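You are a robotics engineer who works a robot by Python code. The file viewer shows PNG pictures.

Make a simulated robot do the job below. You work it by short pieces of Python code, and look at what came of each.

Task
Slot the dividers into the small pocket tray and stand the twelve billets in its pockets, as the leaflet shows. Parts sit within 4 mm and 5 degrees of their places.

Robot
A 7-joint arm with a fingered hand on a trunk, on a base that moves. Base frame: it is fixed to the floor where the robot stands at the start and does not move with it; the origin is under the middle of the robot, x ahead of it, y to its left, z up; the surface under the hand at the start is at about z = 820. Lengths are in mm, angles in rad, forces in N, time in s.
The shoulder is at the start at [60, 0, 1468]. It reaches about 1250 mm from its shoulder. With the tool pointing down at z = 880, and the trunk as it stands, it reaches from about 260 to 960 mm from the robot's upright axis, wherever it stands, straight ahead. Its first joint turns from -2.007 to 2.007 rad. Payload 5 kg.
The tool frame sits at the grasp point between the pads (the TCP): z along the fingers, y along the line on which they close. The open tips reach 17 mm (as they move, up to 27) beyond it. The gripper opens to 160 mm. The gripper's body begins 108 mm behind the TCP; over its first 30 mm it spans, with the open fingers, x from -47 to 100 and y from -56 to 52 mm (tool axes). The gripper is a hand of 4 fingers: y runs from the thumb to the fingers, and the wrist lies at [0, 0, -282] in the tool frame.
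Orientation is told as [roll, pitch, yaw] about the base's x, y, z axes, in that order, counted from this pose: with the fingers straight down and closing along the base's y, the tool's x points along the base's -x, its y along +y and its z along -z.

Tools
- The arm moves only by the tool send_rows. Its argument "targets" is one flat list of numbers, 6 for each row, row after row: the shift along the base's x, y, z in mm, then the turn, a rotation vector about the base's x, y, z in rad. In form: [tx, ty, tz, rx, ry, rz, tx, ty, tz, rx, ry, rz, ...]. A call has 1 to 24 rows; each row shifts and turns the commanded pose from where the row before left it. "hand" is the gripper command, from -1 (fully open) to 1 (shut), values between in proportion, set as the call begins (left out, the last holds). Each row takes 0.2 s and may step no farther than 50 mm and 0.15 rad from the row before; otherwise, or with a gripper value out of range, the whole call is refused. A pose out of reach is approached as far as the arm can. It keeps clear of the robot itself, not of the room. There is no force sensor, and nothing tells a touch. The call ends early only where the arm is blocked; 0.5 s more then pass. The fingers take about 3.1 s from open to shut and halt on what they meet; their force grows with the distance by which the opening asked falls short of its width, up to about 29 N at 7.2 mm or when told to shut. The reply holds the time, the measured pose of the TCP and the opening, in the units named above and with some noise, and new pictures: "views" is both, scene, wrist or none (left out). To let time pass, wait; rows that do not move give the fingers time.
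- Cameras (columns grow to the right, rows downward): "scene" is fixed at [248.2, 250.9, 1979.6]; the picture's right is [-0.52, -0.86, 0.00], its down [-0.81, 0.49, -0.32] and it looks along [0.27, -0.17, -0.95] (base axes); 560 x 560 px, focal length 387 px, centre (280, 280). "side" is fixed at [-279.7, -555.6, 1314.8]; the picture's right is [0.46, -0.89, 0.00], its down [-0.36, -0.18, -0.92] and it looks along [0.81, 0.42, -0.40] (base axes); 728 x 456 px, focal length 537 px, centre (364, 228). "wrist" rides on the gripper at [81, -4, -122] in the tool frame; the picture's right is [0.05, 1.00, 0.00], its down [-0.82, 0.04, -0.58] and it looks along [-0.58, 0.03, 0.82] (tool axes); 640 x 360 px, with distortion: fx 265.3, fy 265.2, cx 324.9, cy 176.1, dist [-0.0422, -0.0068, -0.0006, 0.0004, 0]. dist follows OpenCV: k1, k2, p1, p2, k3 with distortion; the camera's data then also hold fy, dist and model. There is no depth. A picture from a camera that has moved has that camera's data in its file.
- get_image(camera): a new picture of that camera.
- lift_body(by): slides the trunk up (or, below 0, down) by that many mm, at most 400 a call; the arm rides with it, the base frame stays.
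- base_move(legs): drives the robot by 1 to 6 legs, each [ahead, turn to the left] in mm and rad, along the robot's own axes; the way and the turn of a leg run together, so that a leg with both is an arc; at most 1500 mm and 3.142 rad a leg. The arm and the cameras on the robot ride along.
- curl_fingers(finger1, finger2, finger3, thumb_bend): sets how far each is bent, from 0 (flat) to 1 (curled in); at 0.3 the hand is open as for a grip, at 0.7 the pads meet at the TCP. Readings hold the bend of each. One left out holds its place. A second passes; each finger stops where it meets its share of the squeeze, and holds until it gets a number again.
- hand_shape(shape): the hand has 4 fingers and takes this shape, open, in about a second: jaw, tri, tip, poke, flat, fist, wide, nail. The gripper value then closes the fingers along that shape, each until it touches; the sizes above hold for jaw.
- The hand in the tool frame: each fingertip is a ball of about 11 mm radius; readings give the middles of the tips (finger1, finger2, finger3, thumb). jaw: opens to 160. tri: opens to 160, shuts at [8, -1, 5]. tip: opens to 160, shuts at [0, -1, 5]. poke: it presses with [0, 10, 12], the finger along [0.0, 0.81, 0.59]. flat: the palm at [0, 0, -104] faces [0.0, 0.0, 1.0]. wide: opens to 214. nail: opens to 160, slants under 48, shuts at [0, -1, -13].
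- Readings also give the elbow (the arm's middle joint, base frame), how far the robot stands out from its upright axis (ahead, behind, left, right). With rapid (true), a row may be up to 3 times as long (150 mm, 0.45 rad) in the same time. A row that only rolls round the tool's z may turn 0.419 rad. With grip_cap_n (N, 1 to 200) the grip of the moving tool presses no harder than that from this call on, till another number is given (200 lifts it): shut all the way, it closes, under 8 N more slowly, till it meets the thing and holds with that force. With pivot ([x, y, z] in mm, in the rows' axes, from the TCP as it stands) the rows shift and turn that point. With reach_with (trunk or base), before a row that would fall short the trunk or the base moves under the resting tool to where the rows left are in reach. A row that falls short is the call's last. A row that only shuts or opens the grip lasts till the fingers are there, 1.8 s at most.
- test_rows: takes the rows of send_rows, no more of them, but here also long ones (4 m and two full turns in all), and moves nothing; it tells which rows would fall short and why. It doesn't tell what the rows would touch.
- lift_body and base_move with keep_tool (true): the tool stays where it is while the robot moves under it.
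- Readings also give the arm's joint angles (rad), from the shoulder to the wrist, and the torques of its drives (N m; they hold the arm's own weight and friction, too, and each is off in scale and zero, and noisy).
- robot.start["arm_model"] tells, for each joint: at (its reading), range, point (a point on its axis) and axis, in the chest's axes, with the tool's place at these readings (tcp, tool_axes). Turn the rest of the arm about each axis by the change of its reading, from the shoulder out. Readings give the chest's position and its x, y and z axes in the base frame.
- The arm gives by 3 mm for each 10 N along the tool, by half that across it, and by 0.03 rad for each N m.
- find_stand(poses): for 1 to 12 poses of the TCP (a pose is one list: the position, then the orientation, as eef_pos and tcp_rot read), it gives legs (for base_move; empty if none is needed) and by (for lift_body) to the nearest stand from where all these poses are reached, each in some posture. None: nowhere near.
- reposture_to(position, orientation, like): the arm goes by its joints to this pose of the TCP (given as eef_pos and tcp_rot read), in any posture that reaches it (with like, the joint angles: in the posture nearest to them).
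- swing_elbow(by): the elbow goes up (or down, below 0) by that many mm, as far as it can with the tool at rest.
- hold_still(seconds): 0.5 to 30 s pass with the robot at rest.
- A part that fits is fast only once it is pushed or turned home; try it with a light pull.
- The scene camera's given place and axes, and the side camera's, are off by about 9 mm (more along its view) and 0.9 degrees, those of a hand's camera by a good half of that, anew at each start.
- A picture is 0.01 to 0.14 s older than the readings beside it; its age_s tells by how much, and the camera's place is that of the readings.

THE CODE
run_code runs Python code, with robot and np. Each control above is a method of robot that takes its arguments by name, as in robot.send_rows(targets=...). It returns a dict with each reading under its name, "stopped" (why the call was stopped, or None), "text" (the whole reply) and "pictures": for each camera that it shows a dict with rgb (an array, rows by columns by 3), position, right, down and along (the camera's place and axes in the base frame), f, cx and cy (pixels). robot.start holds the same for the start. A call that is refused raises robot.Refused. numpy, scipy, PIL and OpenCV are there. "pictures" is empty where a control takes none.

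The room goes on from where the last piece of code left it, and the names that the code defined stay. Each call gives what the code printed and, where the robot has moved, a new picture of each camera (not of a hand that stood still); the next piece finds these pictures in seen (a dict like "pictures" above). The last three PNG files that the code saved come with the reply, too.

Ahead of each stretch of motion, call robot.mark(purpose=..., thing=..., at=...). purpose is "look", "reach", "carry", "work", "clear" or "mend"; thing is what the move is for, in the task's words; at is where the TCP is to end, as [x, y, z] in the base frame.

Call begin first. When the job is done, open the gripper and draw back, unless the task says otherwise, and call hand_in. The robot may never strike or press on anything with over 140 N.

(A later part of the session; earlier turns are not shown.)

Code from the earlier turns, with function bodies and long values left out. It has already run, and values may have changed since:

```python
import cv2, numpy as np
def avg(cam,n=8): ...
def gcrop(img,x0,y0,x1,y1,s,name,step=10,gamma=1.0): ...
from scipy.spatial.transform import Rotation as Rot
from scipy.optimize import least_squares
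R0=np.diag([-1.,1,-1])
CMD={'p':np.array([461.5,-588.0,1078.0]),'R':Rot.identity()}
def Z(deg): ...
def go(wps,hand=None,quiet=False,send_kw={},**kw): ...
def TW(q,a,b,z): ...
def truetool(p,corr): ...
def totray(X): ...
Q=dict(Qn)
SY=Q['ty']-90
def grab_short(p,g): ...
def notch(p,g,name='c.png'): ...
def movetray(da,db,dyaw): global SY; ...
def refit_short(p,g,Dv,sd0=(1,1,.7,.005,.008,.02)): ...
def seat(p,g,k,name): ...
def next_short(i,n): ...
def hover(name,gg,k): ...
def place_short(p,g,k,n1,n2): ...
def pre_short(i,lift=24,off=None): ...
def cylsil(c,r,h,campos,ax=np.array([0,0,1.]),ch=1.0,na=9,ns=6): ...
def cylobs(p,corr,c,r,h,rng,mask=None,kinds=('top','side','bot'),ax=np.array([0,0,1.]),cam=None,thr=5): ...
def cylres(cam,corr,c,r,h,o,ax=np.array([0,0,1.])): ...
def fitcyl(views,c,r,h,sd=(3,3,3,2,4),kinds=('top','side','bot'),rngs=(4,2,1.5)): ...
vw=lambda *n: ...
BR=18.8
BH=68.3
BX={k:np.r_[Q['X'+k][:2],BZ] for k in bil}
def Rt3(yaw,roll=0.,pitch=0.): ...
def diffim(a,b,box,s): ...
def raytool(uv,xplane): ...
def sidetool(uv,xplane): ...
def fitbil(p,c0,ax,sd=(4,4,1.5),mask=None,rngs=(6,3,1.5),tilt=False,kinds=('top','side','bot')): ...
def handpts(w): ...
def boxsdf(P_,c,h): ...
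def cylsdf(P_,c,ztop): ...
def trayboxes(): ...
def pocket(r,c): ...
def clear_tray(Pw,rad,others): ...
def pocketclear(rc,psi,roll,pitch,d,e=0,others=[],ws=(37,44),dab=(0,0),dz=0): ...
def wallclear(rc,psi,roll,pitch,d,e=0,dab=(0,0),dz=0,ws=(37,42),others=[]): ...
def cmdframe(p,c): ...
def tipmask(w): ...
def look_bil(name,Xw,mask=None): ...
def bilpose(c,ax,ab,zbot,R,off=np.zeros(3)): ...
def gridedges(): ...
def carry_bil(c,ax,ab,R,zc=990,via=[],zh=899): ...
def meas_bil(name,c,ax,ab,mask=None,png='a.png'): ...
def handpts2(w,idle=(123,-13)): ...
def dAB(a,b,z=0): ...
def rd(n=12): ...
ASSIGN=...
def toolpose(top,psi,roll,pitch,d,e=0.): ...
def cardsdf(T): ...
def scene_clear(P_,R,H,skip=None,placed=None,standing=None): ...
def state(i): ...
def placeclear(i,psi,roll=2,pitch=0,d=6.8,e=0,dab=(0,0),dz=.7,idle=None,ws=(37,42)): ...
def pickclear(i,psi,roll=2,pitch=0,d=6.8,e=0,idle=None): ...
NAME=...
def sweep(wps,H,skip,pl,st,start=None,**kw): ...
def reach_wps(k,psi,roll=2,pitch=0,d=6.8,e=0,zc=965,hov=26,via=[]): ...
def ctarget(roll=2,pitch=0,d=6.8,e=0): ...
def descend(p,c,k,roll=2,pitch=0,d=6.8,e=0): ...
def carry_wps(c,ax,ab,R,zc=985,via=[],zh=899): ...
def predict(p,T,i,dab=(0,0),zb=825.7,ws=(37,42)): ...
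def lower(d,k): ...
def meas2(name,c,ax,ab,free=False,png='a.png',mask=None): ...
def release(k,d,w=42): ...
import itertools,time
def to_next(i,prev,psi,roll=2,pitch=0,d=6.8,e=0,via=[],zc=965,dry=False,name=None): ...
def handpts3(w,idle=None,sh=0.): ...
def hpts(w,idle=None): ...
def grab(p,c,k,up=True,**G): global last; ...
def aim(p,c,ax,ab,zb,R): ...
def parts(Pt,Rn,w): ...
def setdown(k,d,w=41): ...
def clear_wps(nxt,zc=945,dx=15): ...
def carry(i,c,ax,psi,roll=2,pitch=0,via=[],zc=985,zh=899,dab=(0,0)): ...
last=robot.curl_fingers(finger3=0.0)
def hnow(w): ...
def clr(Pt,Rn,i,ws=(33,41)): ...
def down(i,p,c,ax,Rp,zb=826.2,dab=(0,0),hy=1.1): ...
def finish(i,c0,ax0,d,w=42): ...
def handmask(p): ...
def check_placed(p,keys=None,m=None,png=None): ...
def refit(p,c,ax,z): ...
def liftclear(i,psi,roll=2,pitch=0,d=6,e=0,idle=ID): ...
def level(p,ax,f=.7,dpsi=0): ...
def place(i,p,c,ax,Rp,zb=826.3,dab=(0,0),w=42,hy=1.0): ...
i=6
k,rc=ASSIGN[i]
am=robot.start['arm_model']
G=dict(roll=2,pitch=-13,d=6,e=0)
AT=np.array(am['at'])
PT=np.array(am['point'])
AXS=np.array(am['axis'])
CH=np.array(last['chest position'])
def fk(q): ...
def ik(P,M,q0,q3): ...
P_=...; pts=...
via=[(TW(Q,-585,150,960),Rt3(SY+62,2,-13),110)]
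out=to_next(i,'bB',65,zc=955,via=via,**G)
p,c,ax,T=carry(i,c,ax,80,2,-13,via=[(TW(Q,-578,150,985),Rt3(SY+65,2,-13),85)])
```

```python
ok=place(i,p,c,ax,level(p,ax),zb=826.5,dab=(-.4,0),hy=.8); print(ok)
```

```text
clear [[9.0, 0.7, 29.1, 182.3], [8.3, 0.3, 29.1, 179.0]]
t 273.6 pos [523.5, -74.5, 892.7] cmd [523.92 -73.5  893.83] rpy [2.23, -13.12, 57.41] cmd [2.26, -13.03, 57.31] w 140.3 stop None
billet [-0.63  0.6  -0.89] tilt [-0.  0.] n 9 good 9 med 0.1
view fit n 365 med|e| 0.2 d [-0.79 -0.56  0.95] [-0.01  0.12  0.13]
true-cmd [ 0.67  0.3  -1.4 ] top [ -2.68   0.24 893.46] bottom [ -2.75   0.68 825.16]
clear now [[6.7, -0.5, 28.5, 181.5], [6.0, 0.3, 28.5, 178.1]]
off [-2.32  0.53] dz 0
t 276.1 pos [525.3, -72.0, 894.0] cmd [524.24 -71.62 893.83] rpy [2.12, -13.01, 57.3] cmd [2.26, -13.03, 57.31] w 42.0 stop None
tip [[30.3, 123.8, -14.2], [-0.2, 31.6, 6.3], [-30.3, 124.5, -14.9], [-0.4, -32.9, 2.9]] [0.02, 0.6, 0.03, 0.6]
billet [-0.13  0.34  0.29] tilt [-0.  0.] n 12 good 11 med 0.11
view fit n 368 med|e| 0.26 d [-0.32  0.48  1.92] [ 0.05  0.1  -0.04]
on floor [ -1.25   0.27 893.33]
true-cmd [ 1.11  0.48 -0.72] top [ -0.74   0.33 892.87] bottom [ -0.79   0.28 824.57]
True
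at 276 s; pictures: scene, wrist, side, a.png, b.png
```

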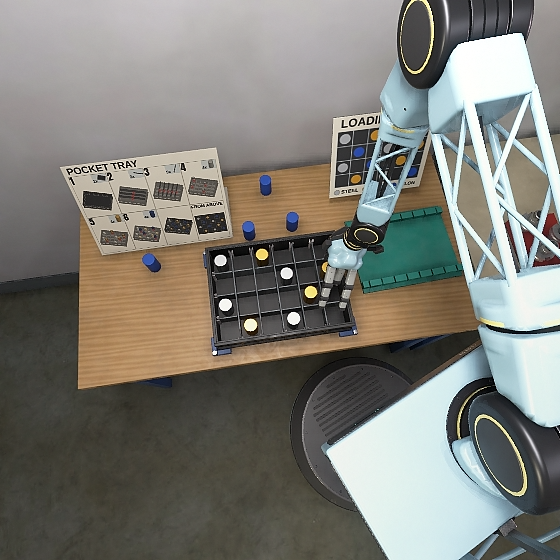

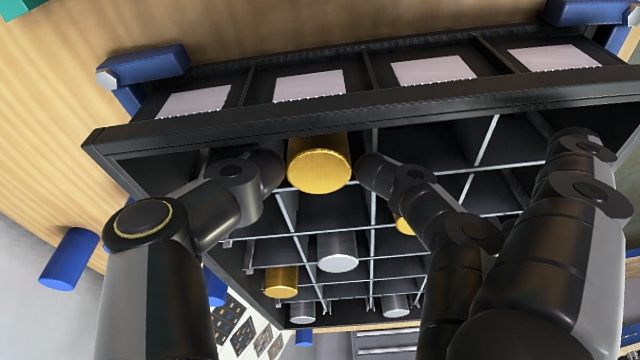

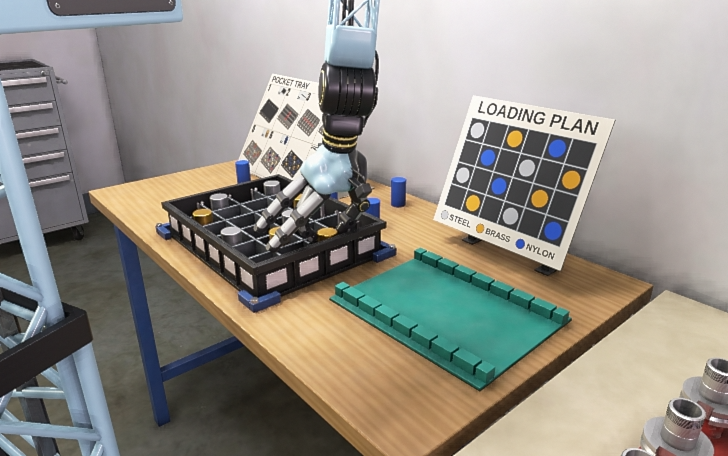

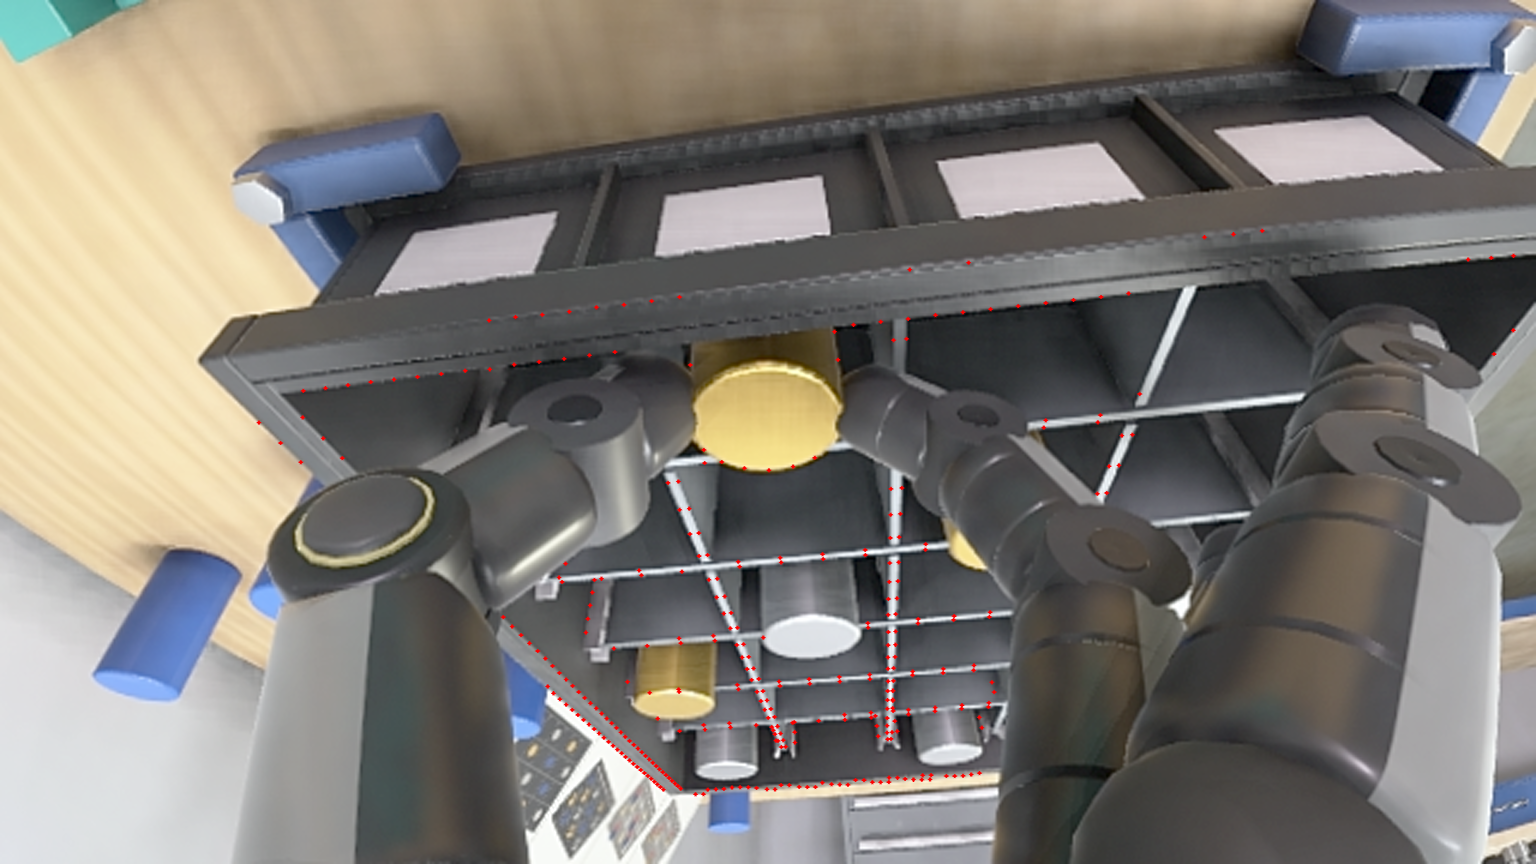

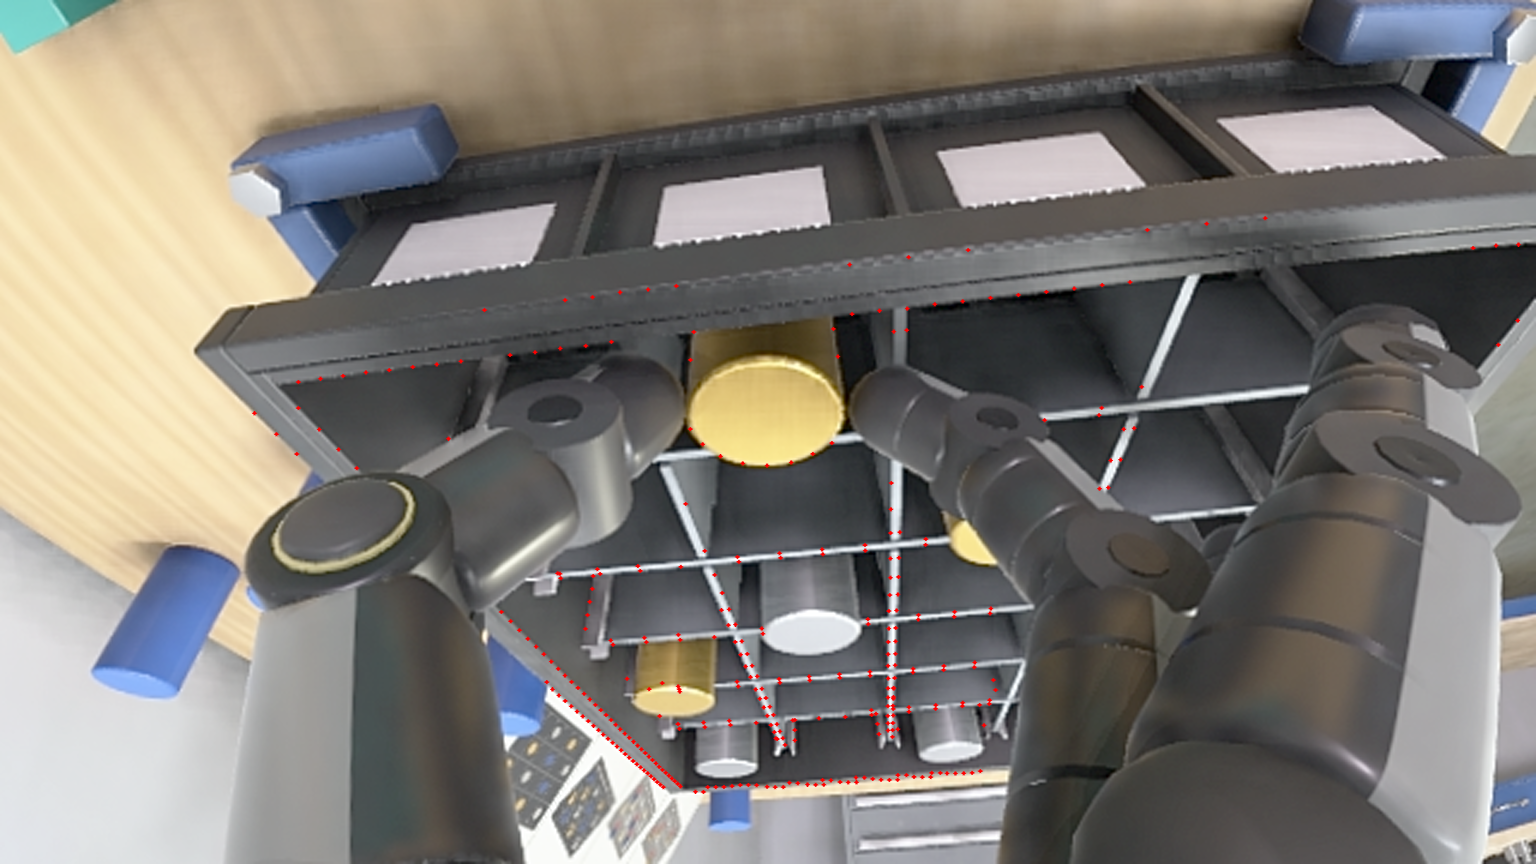

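```python
ASSIGN[7]=('nB3',(3,5)); ASSIGN[8]=('nB1',(0,4))
i=7;k,rc=ASSIGN[i]; ab=pocket(*rc); res=[]
for psi,pitch,roll,e in itertools.product(range(46,60,2),(10,15,20,25),(1,2,3,4),(-4,-5,-6,-7)):
    w0=2*np.sqrt(30.1**2-e**2)-22.6
    a=placeclear(i,psi,roll,pitch,6,e,(.4,.4),1.2,ws=(round(w0-4),round(w0+2)),idle=(121,-12))
    res.append((min(a[0],a[1]+2.,a[2],a[3]),psi,roll,pitch,e,a.round(1).tolist()))
res.sort(reverse=True)
for e in(-4,-5,-6,-7):
    for r_ in [x for x in res if x[4]==e][:4]: print('  ',np.round(r_[0],1),r_[1:])
print([(psi,)+tuple(int(v) for v in liftclear(i,psi,3,20,6,-6)) for psi in range(0,130,10)])
```

```text
0.9 (48, 2, 20, -4, [0.9, -0.6, 27.9, 307.4])
   0.8 (50, 3, 25, -4, [0.8, -0.7, 27.1, 302.9])
   0.8 (50, 4, 20, -4, [1.0, -1.2, 31.7, 305.1])
   0.8 (50, 4, 25, -4, [1.4, -1.2, 27.3, 302.2])
   1.5 (48, 2, 20, -5, [1.5, -0.3, 27.1, 306.8])
   1.4 (50, 3, 25, -5, [1.4, -0.3, 26.4, 302.4])
   1.2 (50, 4, 20, -5, [1.6, -0.8, 31.0, 304.5])
   1.2 (50, 4, 25, -5, [2.0, -0.8, 26.6, 301.6])
   2.0 (50, 3, 25, -6, [2.0, 0.4, 25.7, 302.1])
   2.0 (48, 2, 20, -6, [2.0, 0.3, 26.4, 306.4])
   2.0 (50, 4, 15, -6, [2.0, -0.0, 34.3, 307.2])
   1.9 (50, 4, 20, -6, [2.4, -0.1, 30.2, 304.2])
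   2.5 (50, 4, 20, -7, [3.0, 0.5, 29.5, 303.7])
   2.4 (52, 4, 25, -7, [2.4, 0.8, 28.2, 300.5])
   2.3 (50, 3, 20, -7, [2.4, 0.3, 29.2, 304.5])
   2.3 (50, 4, 25, -7, [2.3, 0.4, 25.2, 300.8])
[(0, 36, 52, 16, 61), (10, 20, 36, 7, 56), (20, 6, 23, -4, 59), (30, -6, 14, -4, 70), (40, -7, 13, 9, 79), (50, -8, 19, 18, 90), (60, -6, 5, 2, 87), (70, -16, -3, 2, 86), (80, -12, 8, 17, 85), (90, -6, 4, 31, 90), (100, 0, -7, 32, 98), (110, -6, 1, 43, 103), (120, -7, 12, 48, 110)]
at 276 s; pictures: none, as the robot has not moved
```

```python
G=dict(roll=3.5,pitch=20,d=6,e=-6.3)
def near(out,G,hov=26):
    ct,ax=ctarget(**G); return out is not None and np.linalg.norm((out[1]-ct+ax*hov)[:2])<6
out=to_next(i,'bR',1,zc=962,**G); print(last['joint angles'],'elbow',totray(last['elbow']).round(0))
if near(out,G): p,c,ax=grab(*out,k,**G)
```

```text
pick [45.8 65.1 17.2 60.8] [36.2 52.1 17.2 60.8] sweep (array([31.75, 52.1 , 15.3 , 60.87]), 15) every row is in reach
fingertips at the last pose, as now bent (base frame): [[757.0, 49.0, 944.0], [741.0, -43.0, 909.0], [809.0, 28.0, 924.0], [717.0, -101.0, 909.0]]
t 281.6 pos [730.5, -71.4, 912.6] cmd [730.64 -72.29 913.86] rpy [3.55, 19.82, -21.77] cmd [3.5, 20.0, -21.63] w 49.1 stop None
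[[29.7, 125.5, -15.1], [-0.3, 34.4, 5.6], [-30.2, 125.0, -15.1], [-0.8, -37.9, 4.0]] [0.01, 0.58, 0.01, 0.58]
model [-1.93  0.36 23.5 ]
billet [ 1.41 -0.83 22.49] tilt [0. 0.] n 30 good 27 med 0.27
27 3.684541451552656
[0.401, 1.361, 0.386, 1.3, -0.354, 0.883, -1.15] elbow [[-259.   76. 1532.]]
t 282.7 pos [729.7, -73.2, 890.8] cmd [729.55 -72.25 891.85] rpy [3.61, 19.82, -21.6] cmd [3.5, 20.0, -21.63] w 49.1 stop None
billet [7.46 1.26 5.13] tilt [0. 0.] n 29 good 27 med 0.26
target [7.97 0.81 1.52]
trim [-0.44  0.89 -3.53]
t 284.8 pos [729.9, -72.1, 887.4] cmd [729.11 -71.35 888.32] rpy [3.61, 19.82, -21.6] cmd [3.5, 20.0, -21.63] w 32.4 stop None
[0.02, 0.63, 0.02, 0.62] [[29.6, 123.5, -14.8], [0.0, 26.7, 6.3], [-30.0, 124.5, -14.1], [0.0, -26.7, 2.6]]
billet [7.6  1.08 1.48] tilt [ 1.06 -0.48] n 25 good 22 med 0.16
at 286 s; pictures: scene, wrist, side, a.png
```

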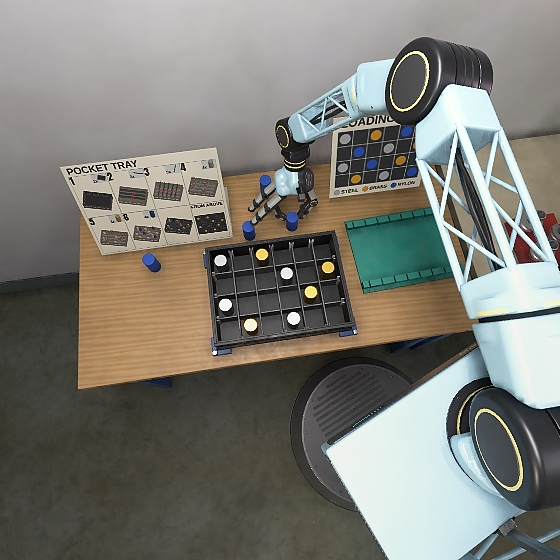

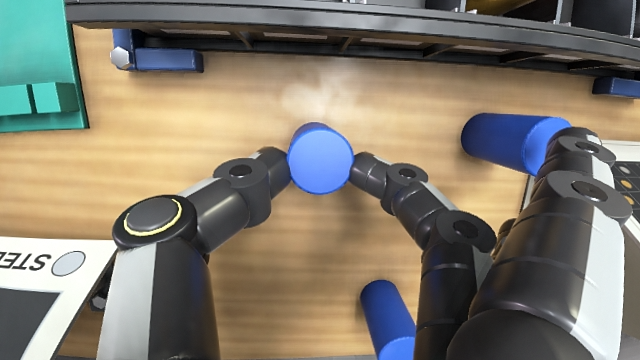

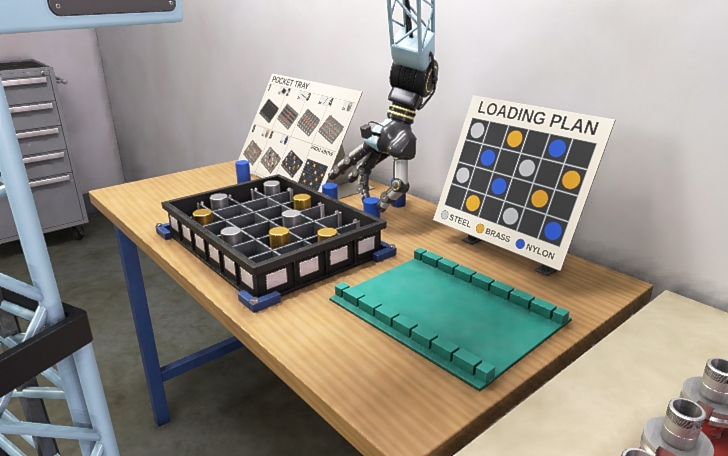

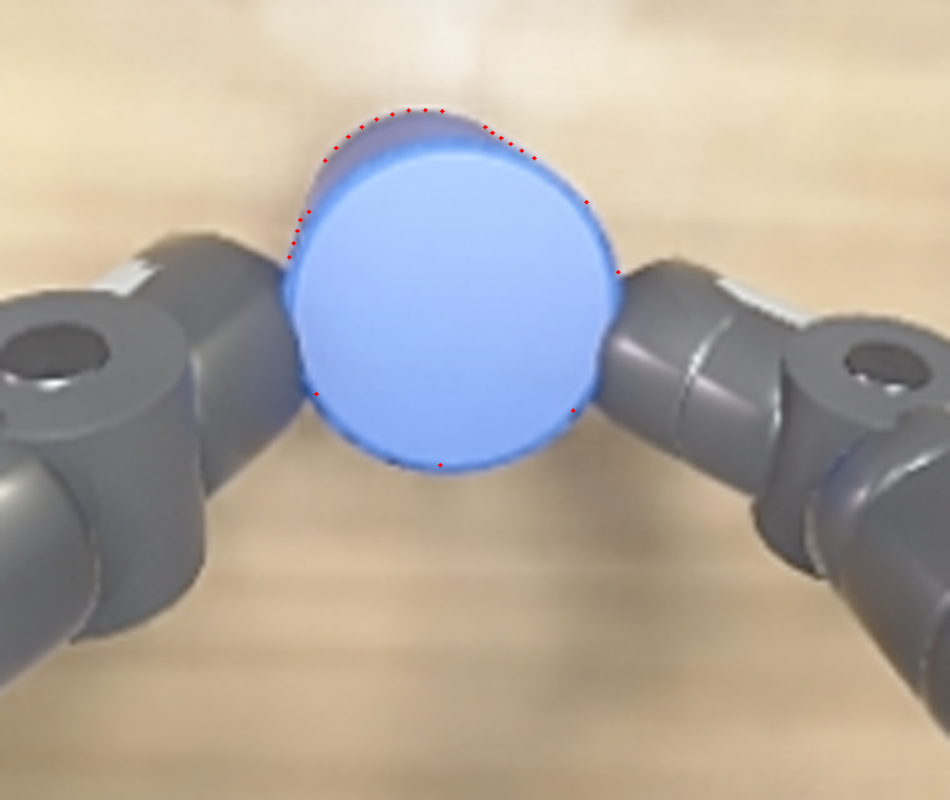

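```python
cg,axg=c.copy(),ax.copy()
p,c,ax,T=carry(i,c,ax,50,3.5,20,zh=901,dab=(.5,.5)); print(last['joint angles'])
gcrop(p['rgb'],240,90,400,220,6,'b.png')
```

```text
(array([45.81, 65.64, 20.98, 60.55]), 13)
t 289.1 pos [404.4, -13.6, 967.3] cmd [403.9  -14.54 969.51] rpy [3.78, 20.11, 27.04] cmd [3.5, 20.0, 27.37] w 139.5 stop None
fingers [[29.6, 123.5, -14.8], [0.0, 26.7, 6.3], [-30.0, 124.5, -14.1], [0.0, -26.7, 2.6]] [0.02, 0.63, 0.02, 0.62]
billet [ 8.26  1.34 -0.94] tilt [0.13 0.29] n 27 good 25 med 0.15
view fit n 204 med|e| 0.14 d [0.24 2.59 0.43] [ 0.26 -0.1  -0.03]
true-cmd [ 1.16  1.11 -2.54] top [  1.19  -0.81 970.8 ] bottom [  0.25  -0.01 902.51]
[0.143, 1.028, 0.178, 2.241, -0.869, 0.344, -1.173]
at 289 s; pictures: scene, wrist, side, a.png, b.png
```

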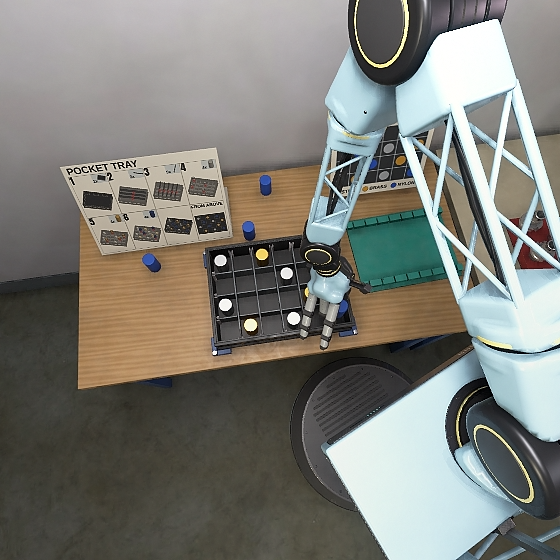

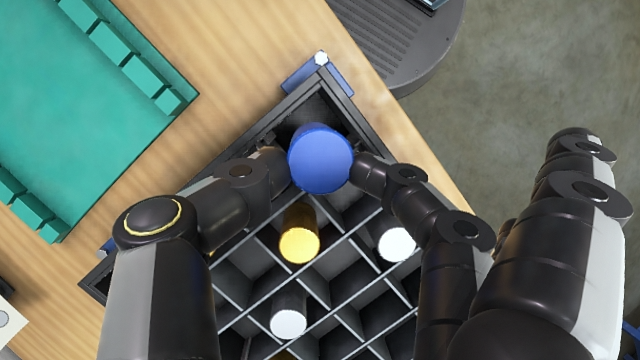

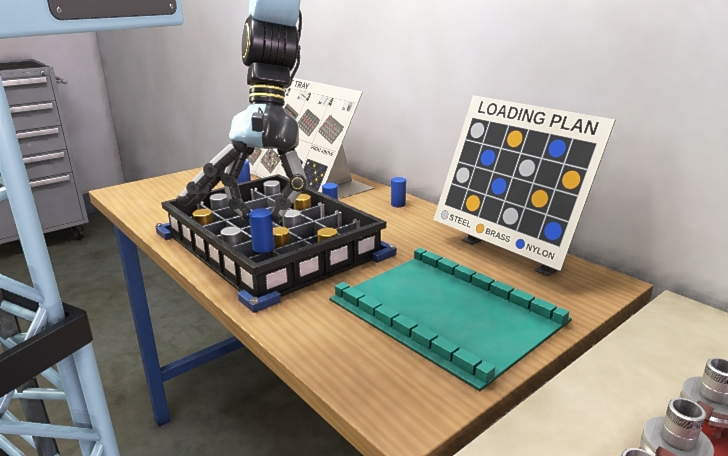

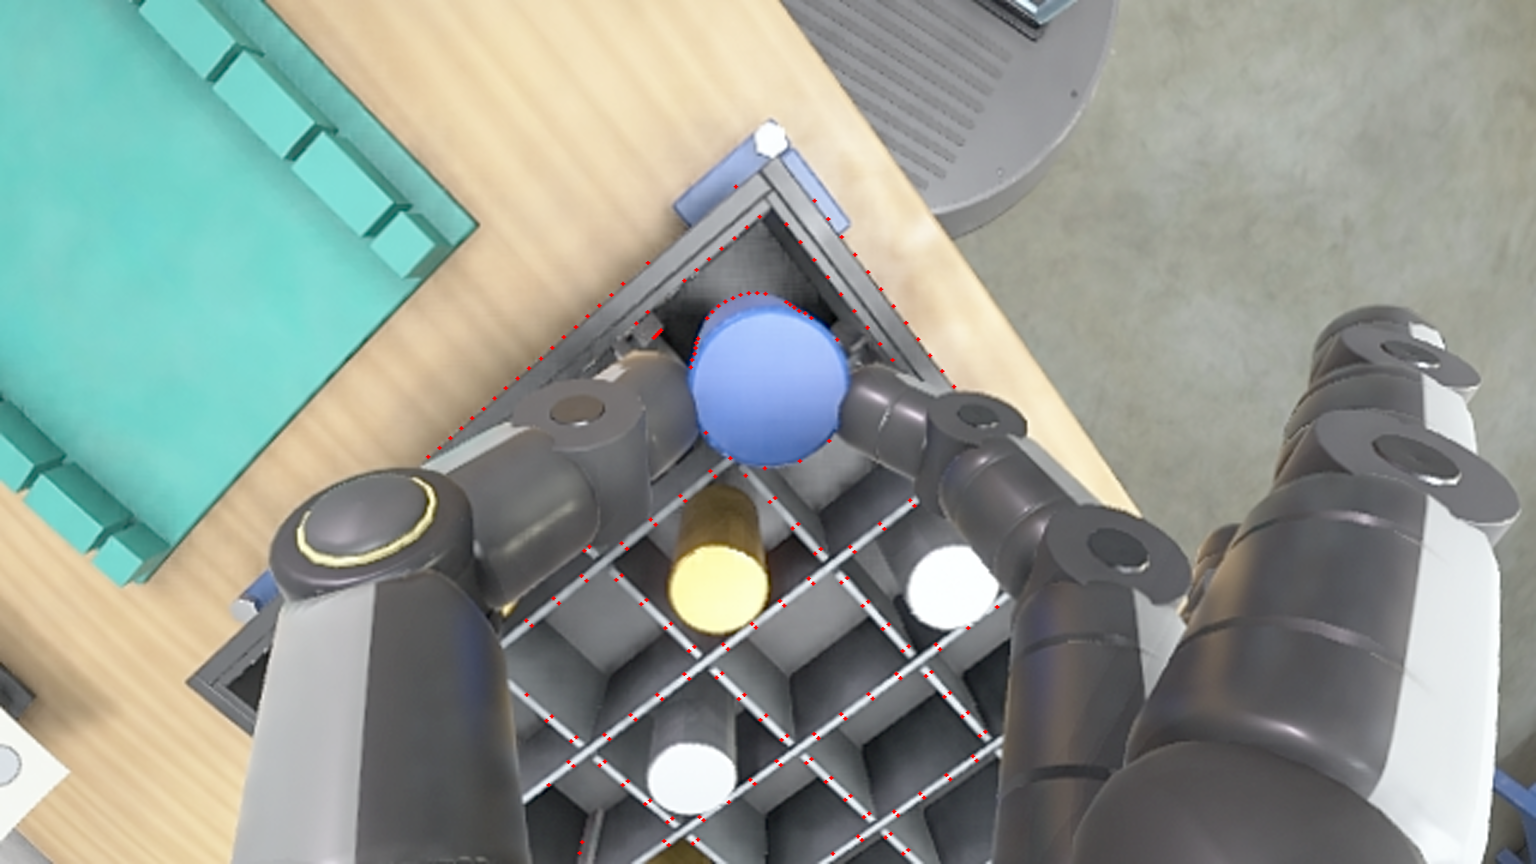

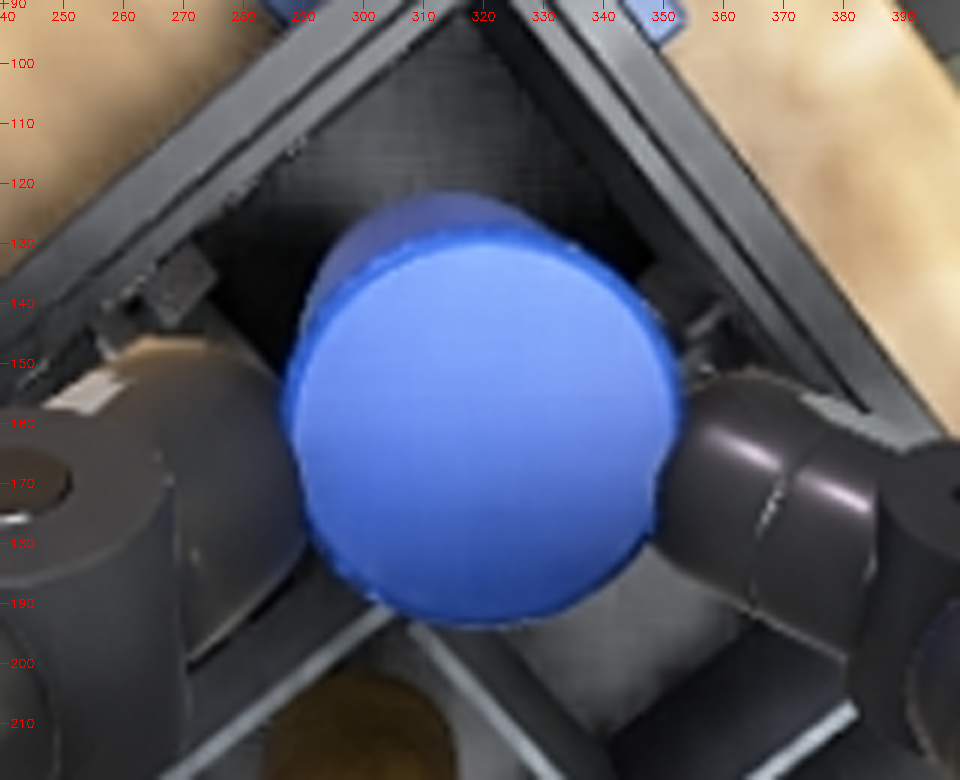

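```python
Dn=avg('side',8); Pt,Rt=truetool(p,p['corr']); X=Pt+Rt@c
x,n,e=fitcyl([(Dn,Q['cD'],None)],X,BR,BH,sd=(.6,.6,3,.01,.01)); print(X,x,n,e)
zc_=c+Rt.T@np.array([0,0,x[2]-X[2]]); print('in hand by side camera',zc_)
gcrop(Dn['rgb'],225,170,315,270,10,'a.png')
```

```text
[397.91 -15.66 970.8 ] [397.93 -15.75 969.34  18.8   68.3 ] [28] 0.18531364380198204
in hand by side camera [7.75 1.25 0.43]
at 289 s; pictures: a.png
```

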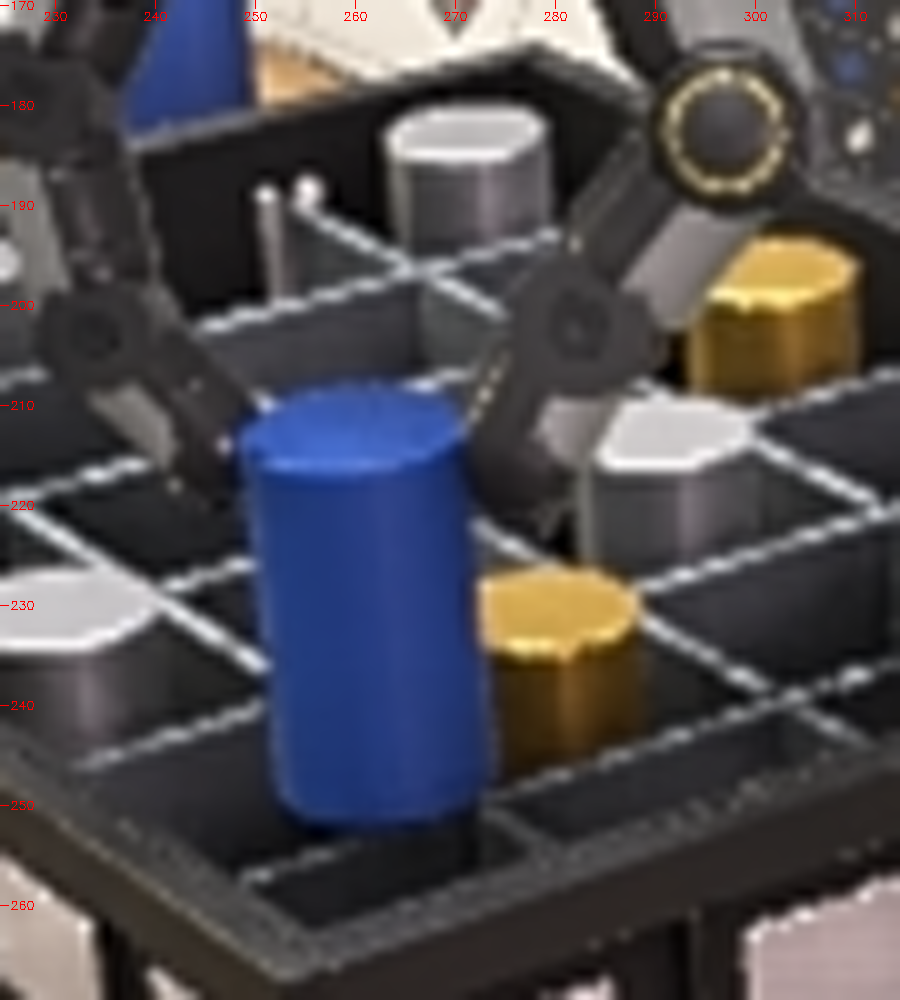

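```python
c,ax=refit(p,c,ax,.6); cN,axN=c.copy(),ax.copy()
Rp=level(p,ax,.8)
for dp in(-2,0,2):
    R_=Z(dp)*Rp; tp,Pt,Rn=aim(p,c,ax,ab+[.2,.2],826.0,R_); print(dp,parts(Pt,Rn,32),parts(Pt,Rn,38),(totray([Pt+Rn@c,Pt+Rn@(c-ax*BH)])-np.r_[ab,0]).round(1).tolist())
tp,Pt,Rn=aim(p,c,ax,ab+[.2,.2],826.0,Rp)
robot.mark(purpose='carry',thing=NAME[k],at=tp.round(1).tolist())
t1=tp+[0,0,23]; mid=t1.copy(); mid[2]=CMD['p'][2]-22
go([(mid,Rp,12),(t1,Rp)],acc=7,vmax=20)
p,c,ax,T=meas2('W70',cN,axN,ab)
```

```text
billet [7.31 1.58 0.59] tilt [0.39 0.26] n 27 good 22 med 0.17
-2 {'idle': (5.6, 27.2), 'fing': (4.9, 4.4), 'thumb': (2.7, -0.2)} {'idle': (5.6, 27.2), 'fing': (3.2, 2.8), 'thumb': (0.8, -2.2)} [[0.4, 0.1, 894.3], [0.1, 0.3, 826.0]]
0 {'idle': (7.8, 29.0), 'fing': (3.9, 4.0), 'thumb': (3.8, 0.3)} {'idle': (7.8, 29.0), 'fing': (2.1, 2.3), 'thumb': (2.0, -1.6)} [[0.4, 0.1, 894.3], [0.1, 0.3, 826.0]]
2 {'idle': (10.1, 30.8), 'fing': (2.9, 3.6), 'thumb': (4.3, 0.9)} {'idle': (10.1, 30.8), 'fing': (1.1, 2.0), 'thumb': (3.3, -1.0)} [[0.4, 0.1, 894.3], [0.1, 0.3, 826.0]]
t 290.5 pos [405.1, -16.8, 915.4] cmd [404.24 -16.03 917.77] rpy [4.47, 19.88, 27.44] cmd [4.68, 19.65, 27.77] w 139.5 stop None
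billet [7.34 1.53 0.39] tilt [ 0. -0.] n 15 good 11 med 0.39
view fit n 168 med|e| 0.19 d [-0.48  1.25 -0.37] [0.14 0.11 0.14]
true-cmd [ 2.28  0.63 -2.37] top [  0.39   1.34 917.65] bottom [  0.09   1.72 849.35]
at 291 s; pictures: scene, wrist, side, a.png
```

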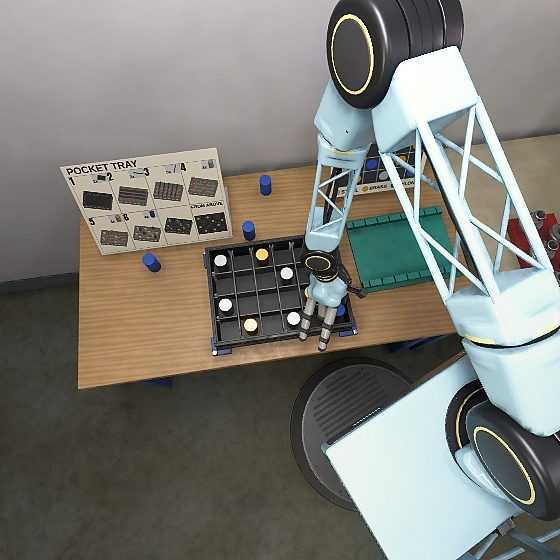

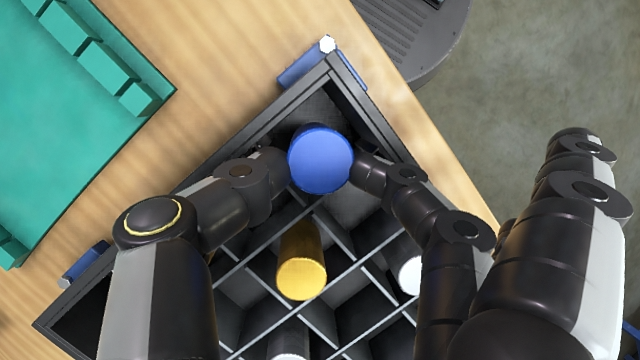

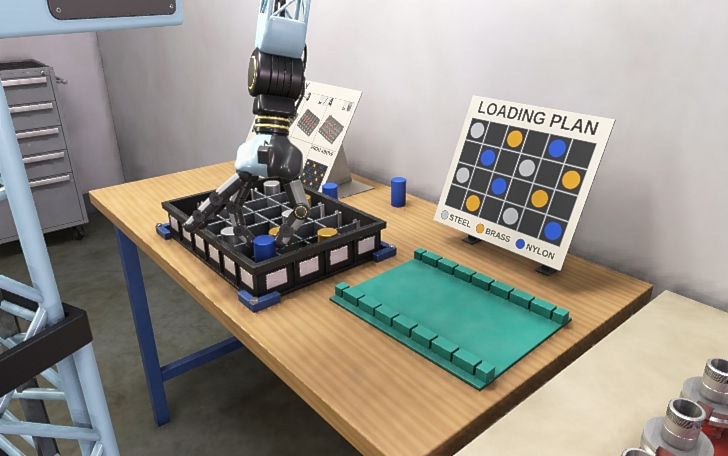

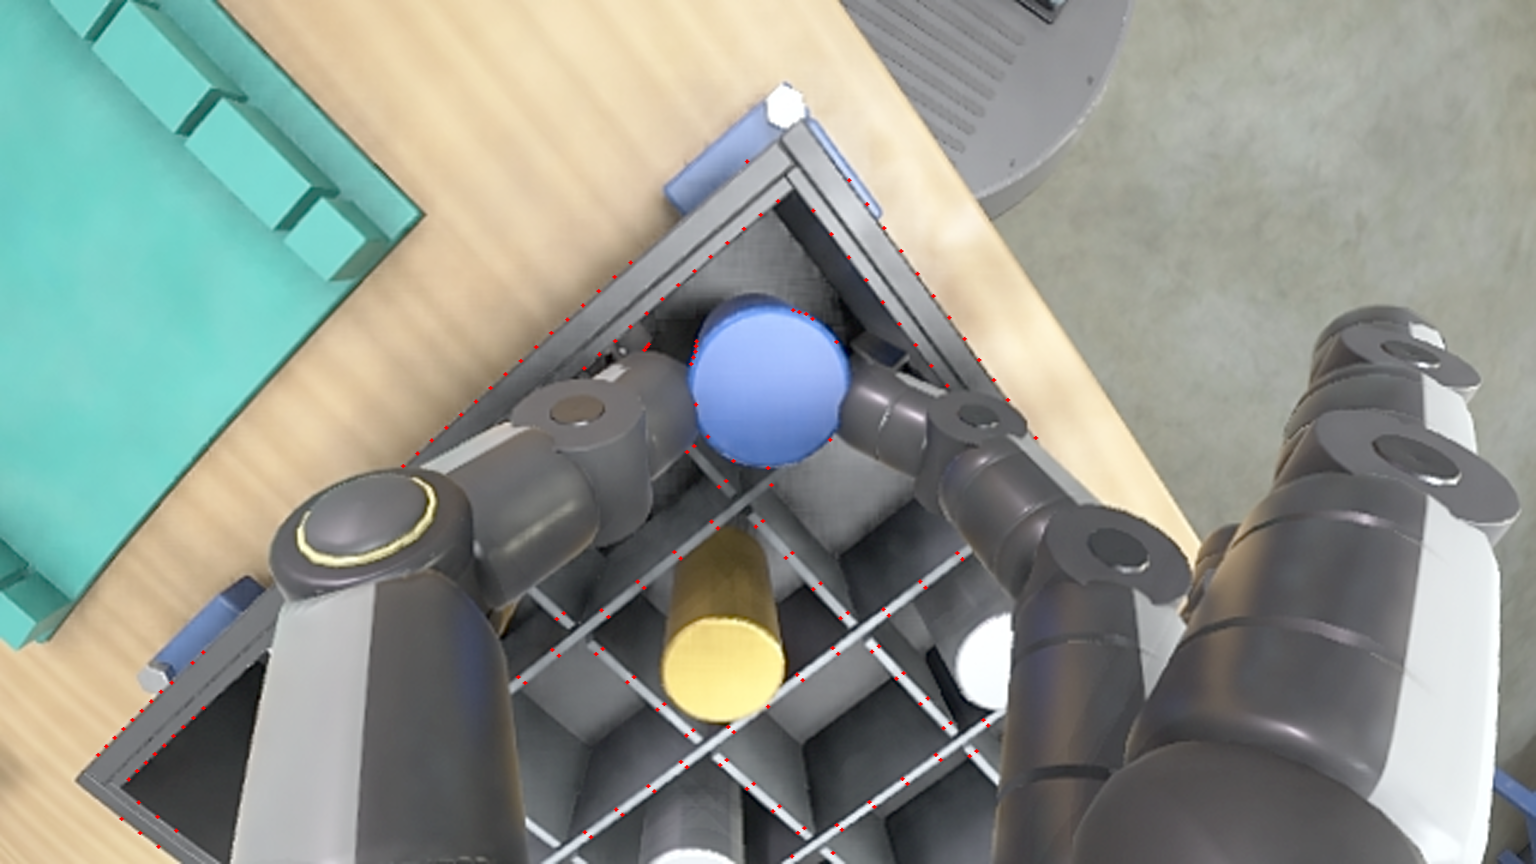

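```python
Rp=Z(1.)*CMD['R']; tp,Pt,Rn=aim(p,cN,axN,ab+[.1,-.1],826.4,Rp); print(parts(Pt,Rn,32),parts(Pt,Rn,38),tp-CMD['p'])
robot.mark(purpose='carry',thing=NAME[k],at=tp.round(1).tolist())
mid=tp.copy(); mid[2]=CMD['p'][2]-6
go([(mid,Rp,4),(tp,Rp)],acc=4,vmax=8)
p,c,ax,T=meas2('W71',cN,axN,ab); Pt,Rt=truetool(p,p['corr']); print(parts(Pt,Rt,32),parts(Pt,Rt,38))
```

```text
{'idle': (9.2, 30.2), 'fing': (3.2, 3.8), 'thumb': (4.3, 0.9)} {'idle': (9.2, 30.2), 'fing': (1.4, 2.2), 'thumb': (2.5, -1.1)} [ -1.58   0.66 -22.75]
t 291.9 pos [402.7, -16.6, 892.5] cmd [402.65 -15.37 895.02] rpy [4.81, 19.42, 28.65] cmd [4.68, 19.65, 28.77] w 139.5 stop None
billet [7.03 1.38 0.5 ] tilt [-0. -0.] n 15 good 10 med 0.57
view fit n 141 med|e| 0.18 d [-0.37  0.97  0.59] [0.12 0.02 0.06]
true-cmd [ 0.9  -0.2  -2.31] top [ -0.92  -0.97 894.69] bottom [ -0.73  -0.47 826.4 ]
{'idle': (10.5, 31.2), 'fing': (2.3, 3.7), 'thumb': (3.1, 0.3)} {'idle': (10.5, 31.2), 'fing': (0.6, 2.1), 'thumb': (1.3, -1.8)}
at 292 s; pictures: scene, wrist, side, a.png
```

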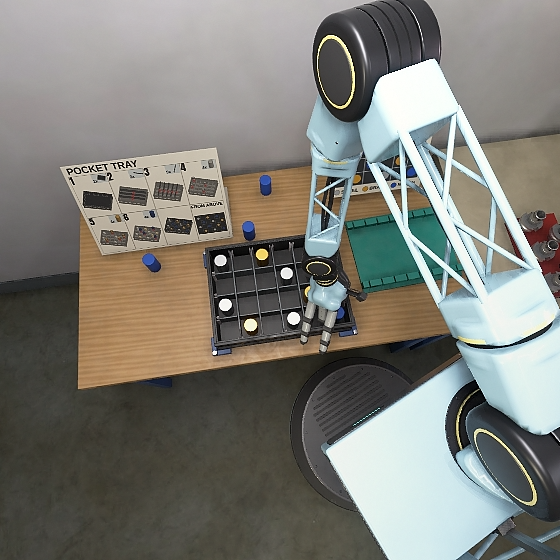

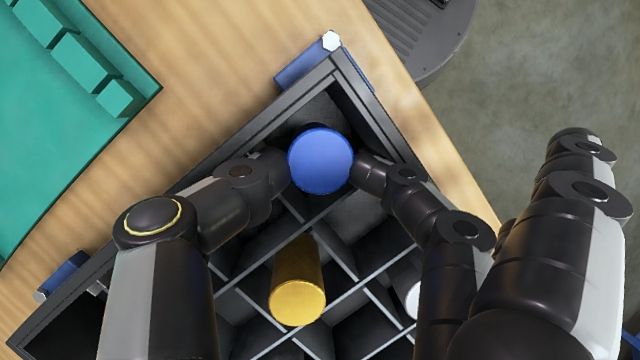

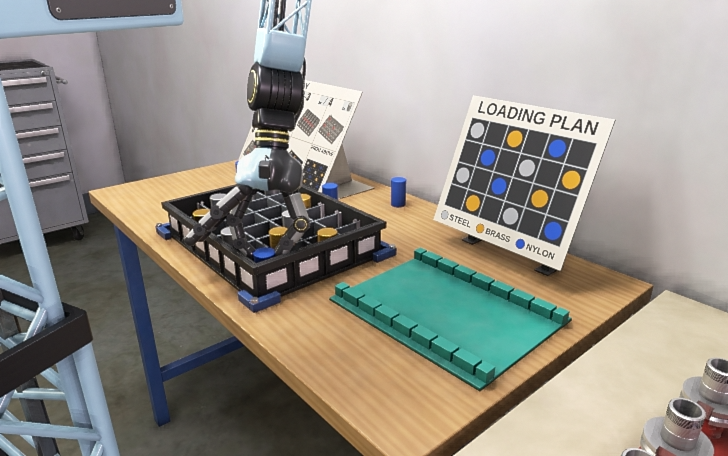

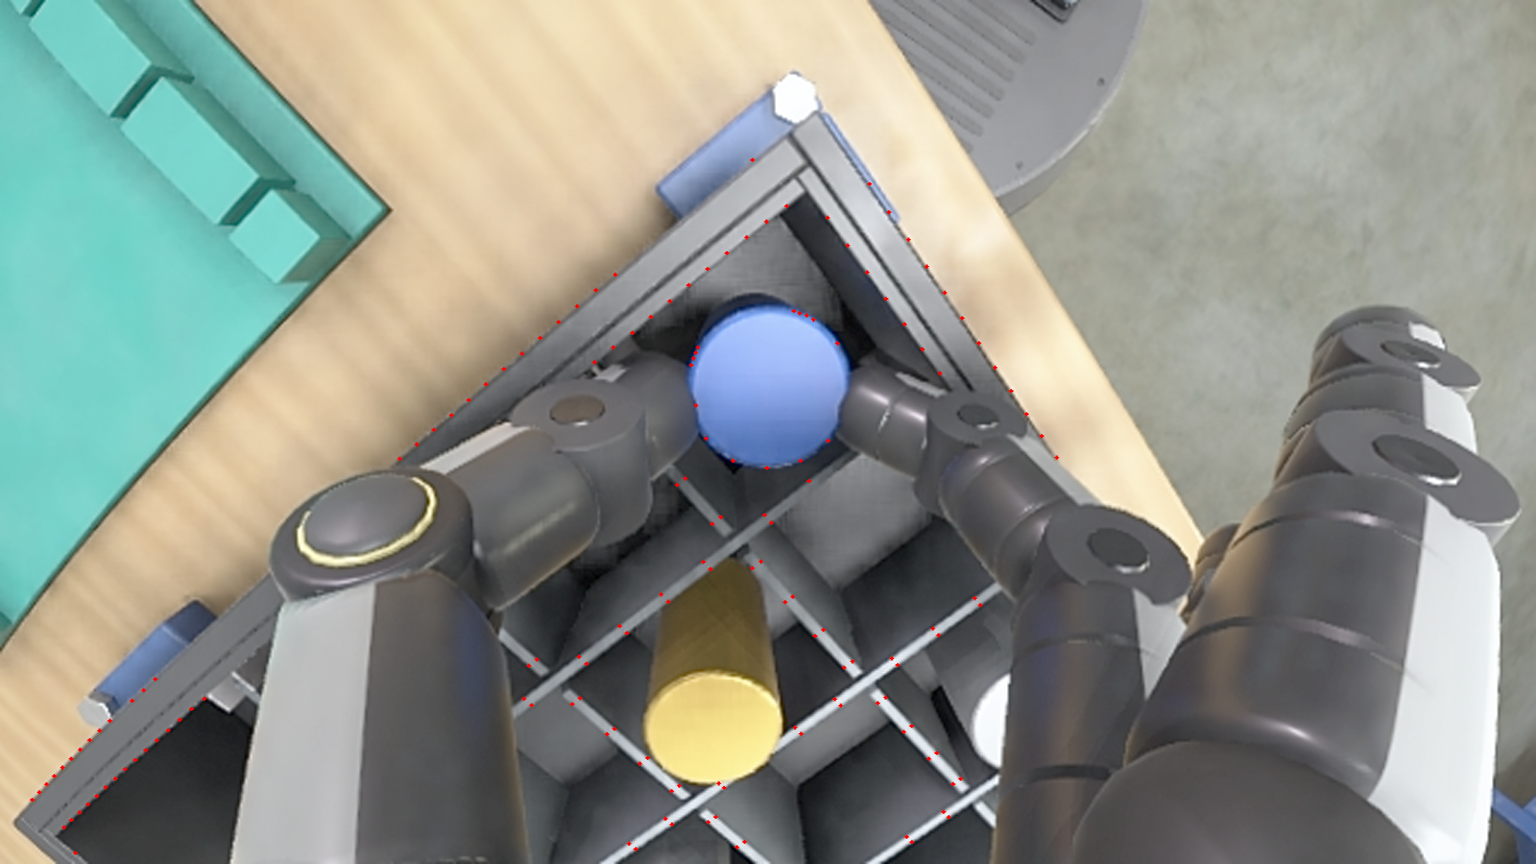

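```python
setdown(k,dAB(.3,.3,-.2),39)
p,c,ax,T=meas2('W72',cN+[0.3,0,1.2],axN,ab,free=True)
gcrop(p['rgb'],240,90,400,220,6,'b.png')
```

```text
t 293.1 pos [401.7, -15.2, 893.1] cmd [403.04 -15.21 894.82] rpy [4.7, 19.42, 28.65] cmd [4.68, 19.65, 28.77] w 38.4 stop None
tip [[29.6, 123.5, -14.8], [-0.7, 29.9, 5.5], [-30.0, 124.5, -14.1], [0.7, -28.7, 2.7]] [0.02, 0.61, 0.02, 0.61]
billet [7.21 1.59 1.14] tilt [ 0. -0.] n 16 good 13 med 0.25
view fit n 141 med|e| 0.17 d [ 0.34  0.87 -1.17] [0.1  0.06 0.11]
on floor [  0.03  -1.35 893.33]
true-cmd [ 0.86  0.46 -2.08] top [ -0.17  -1.41 894.2 ] bottom [ -0.21  -1.57 825.9 ]
at 293 s; pictures: scene, wrist, side, a.png, b.png
```

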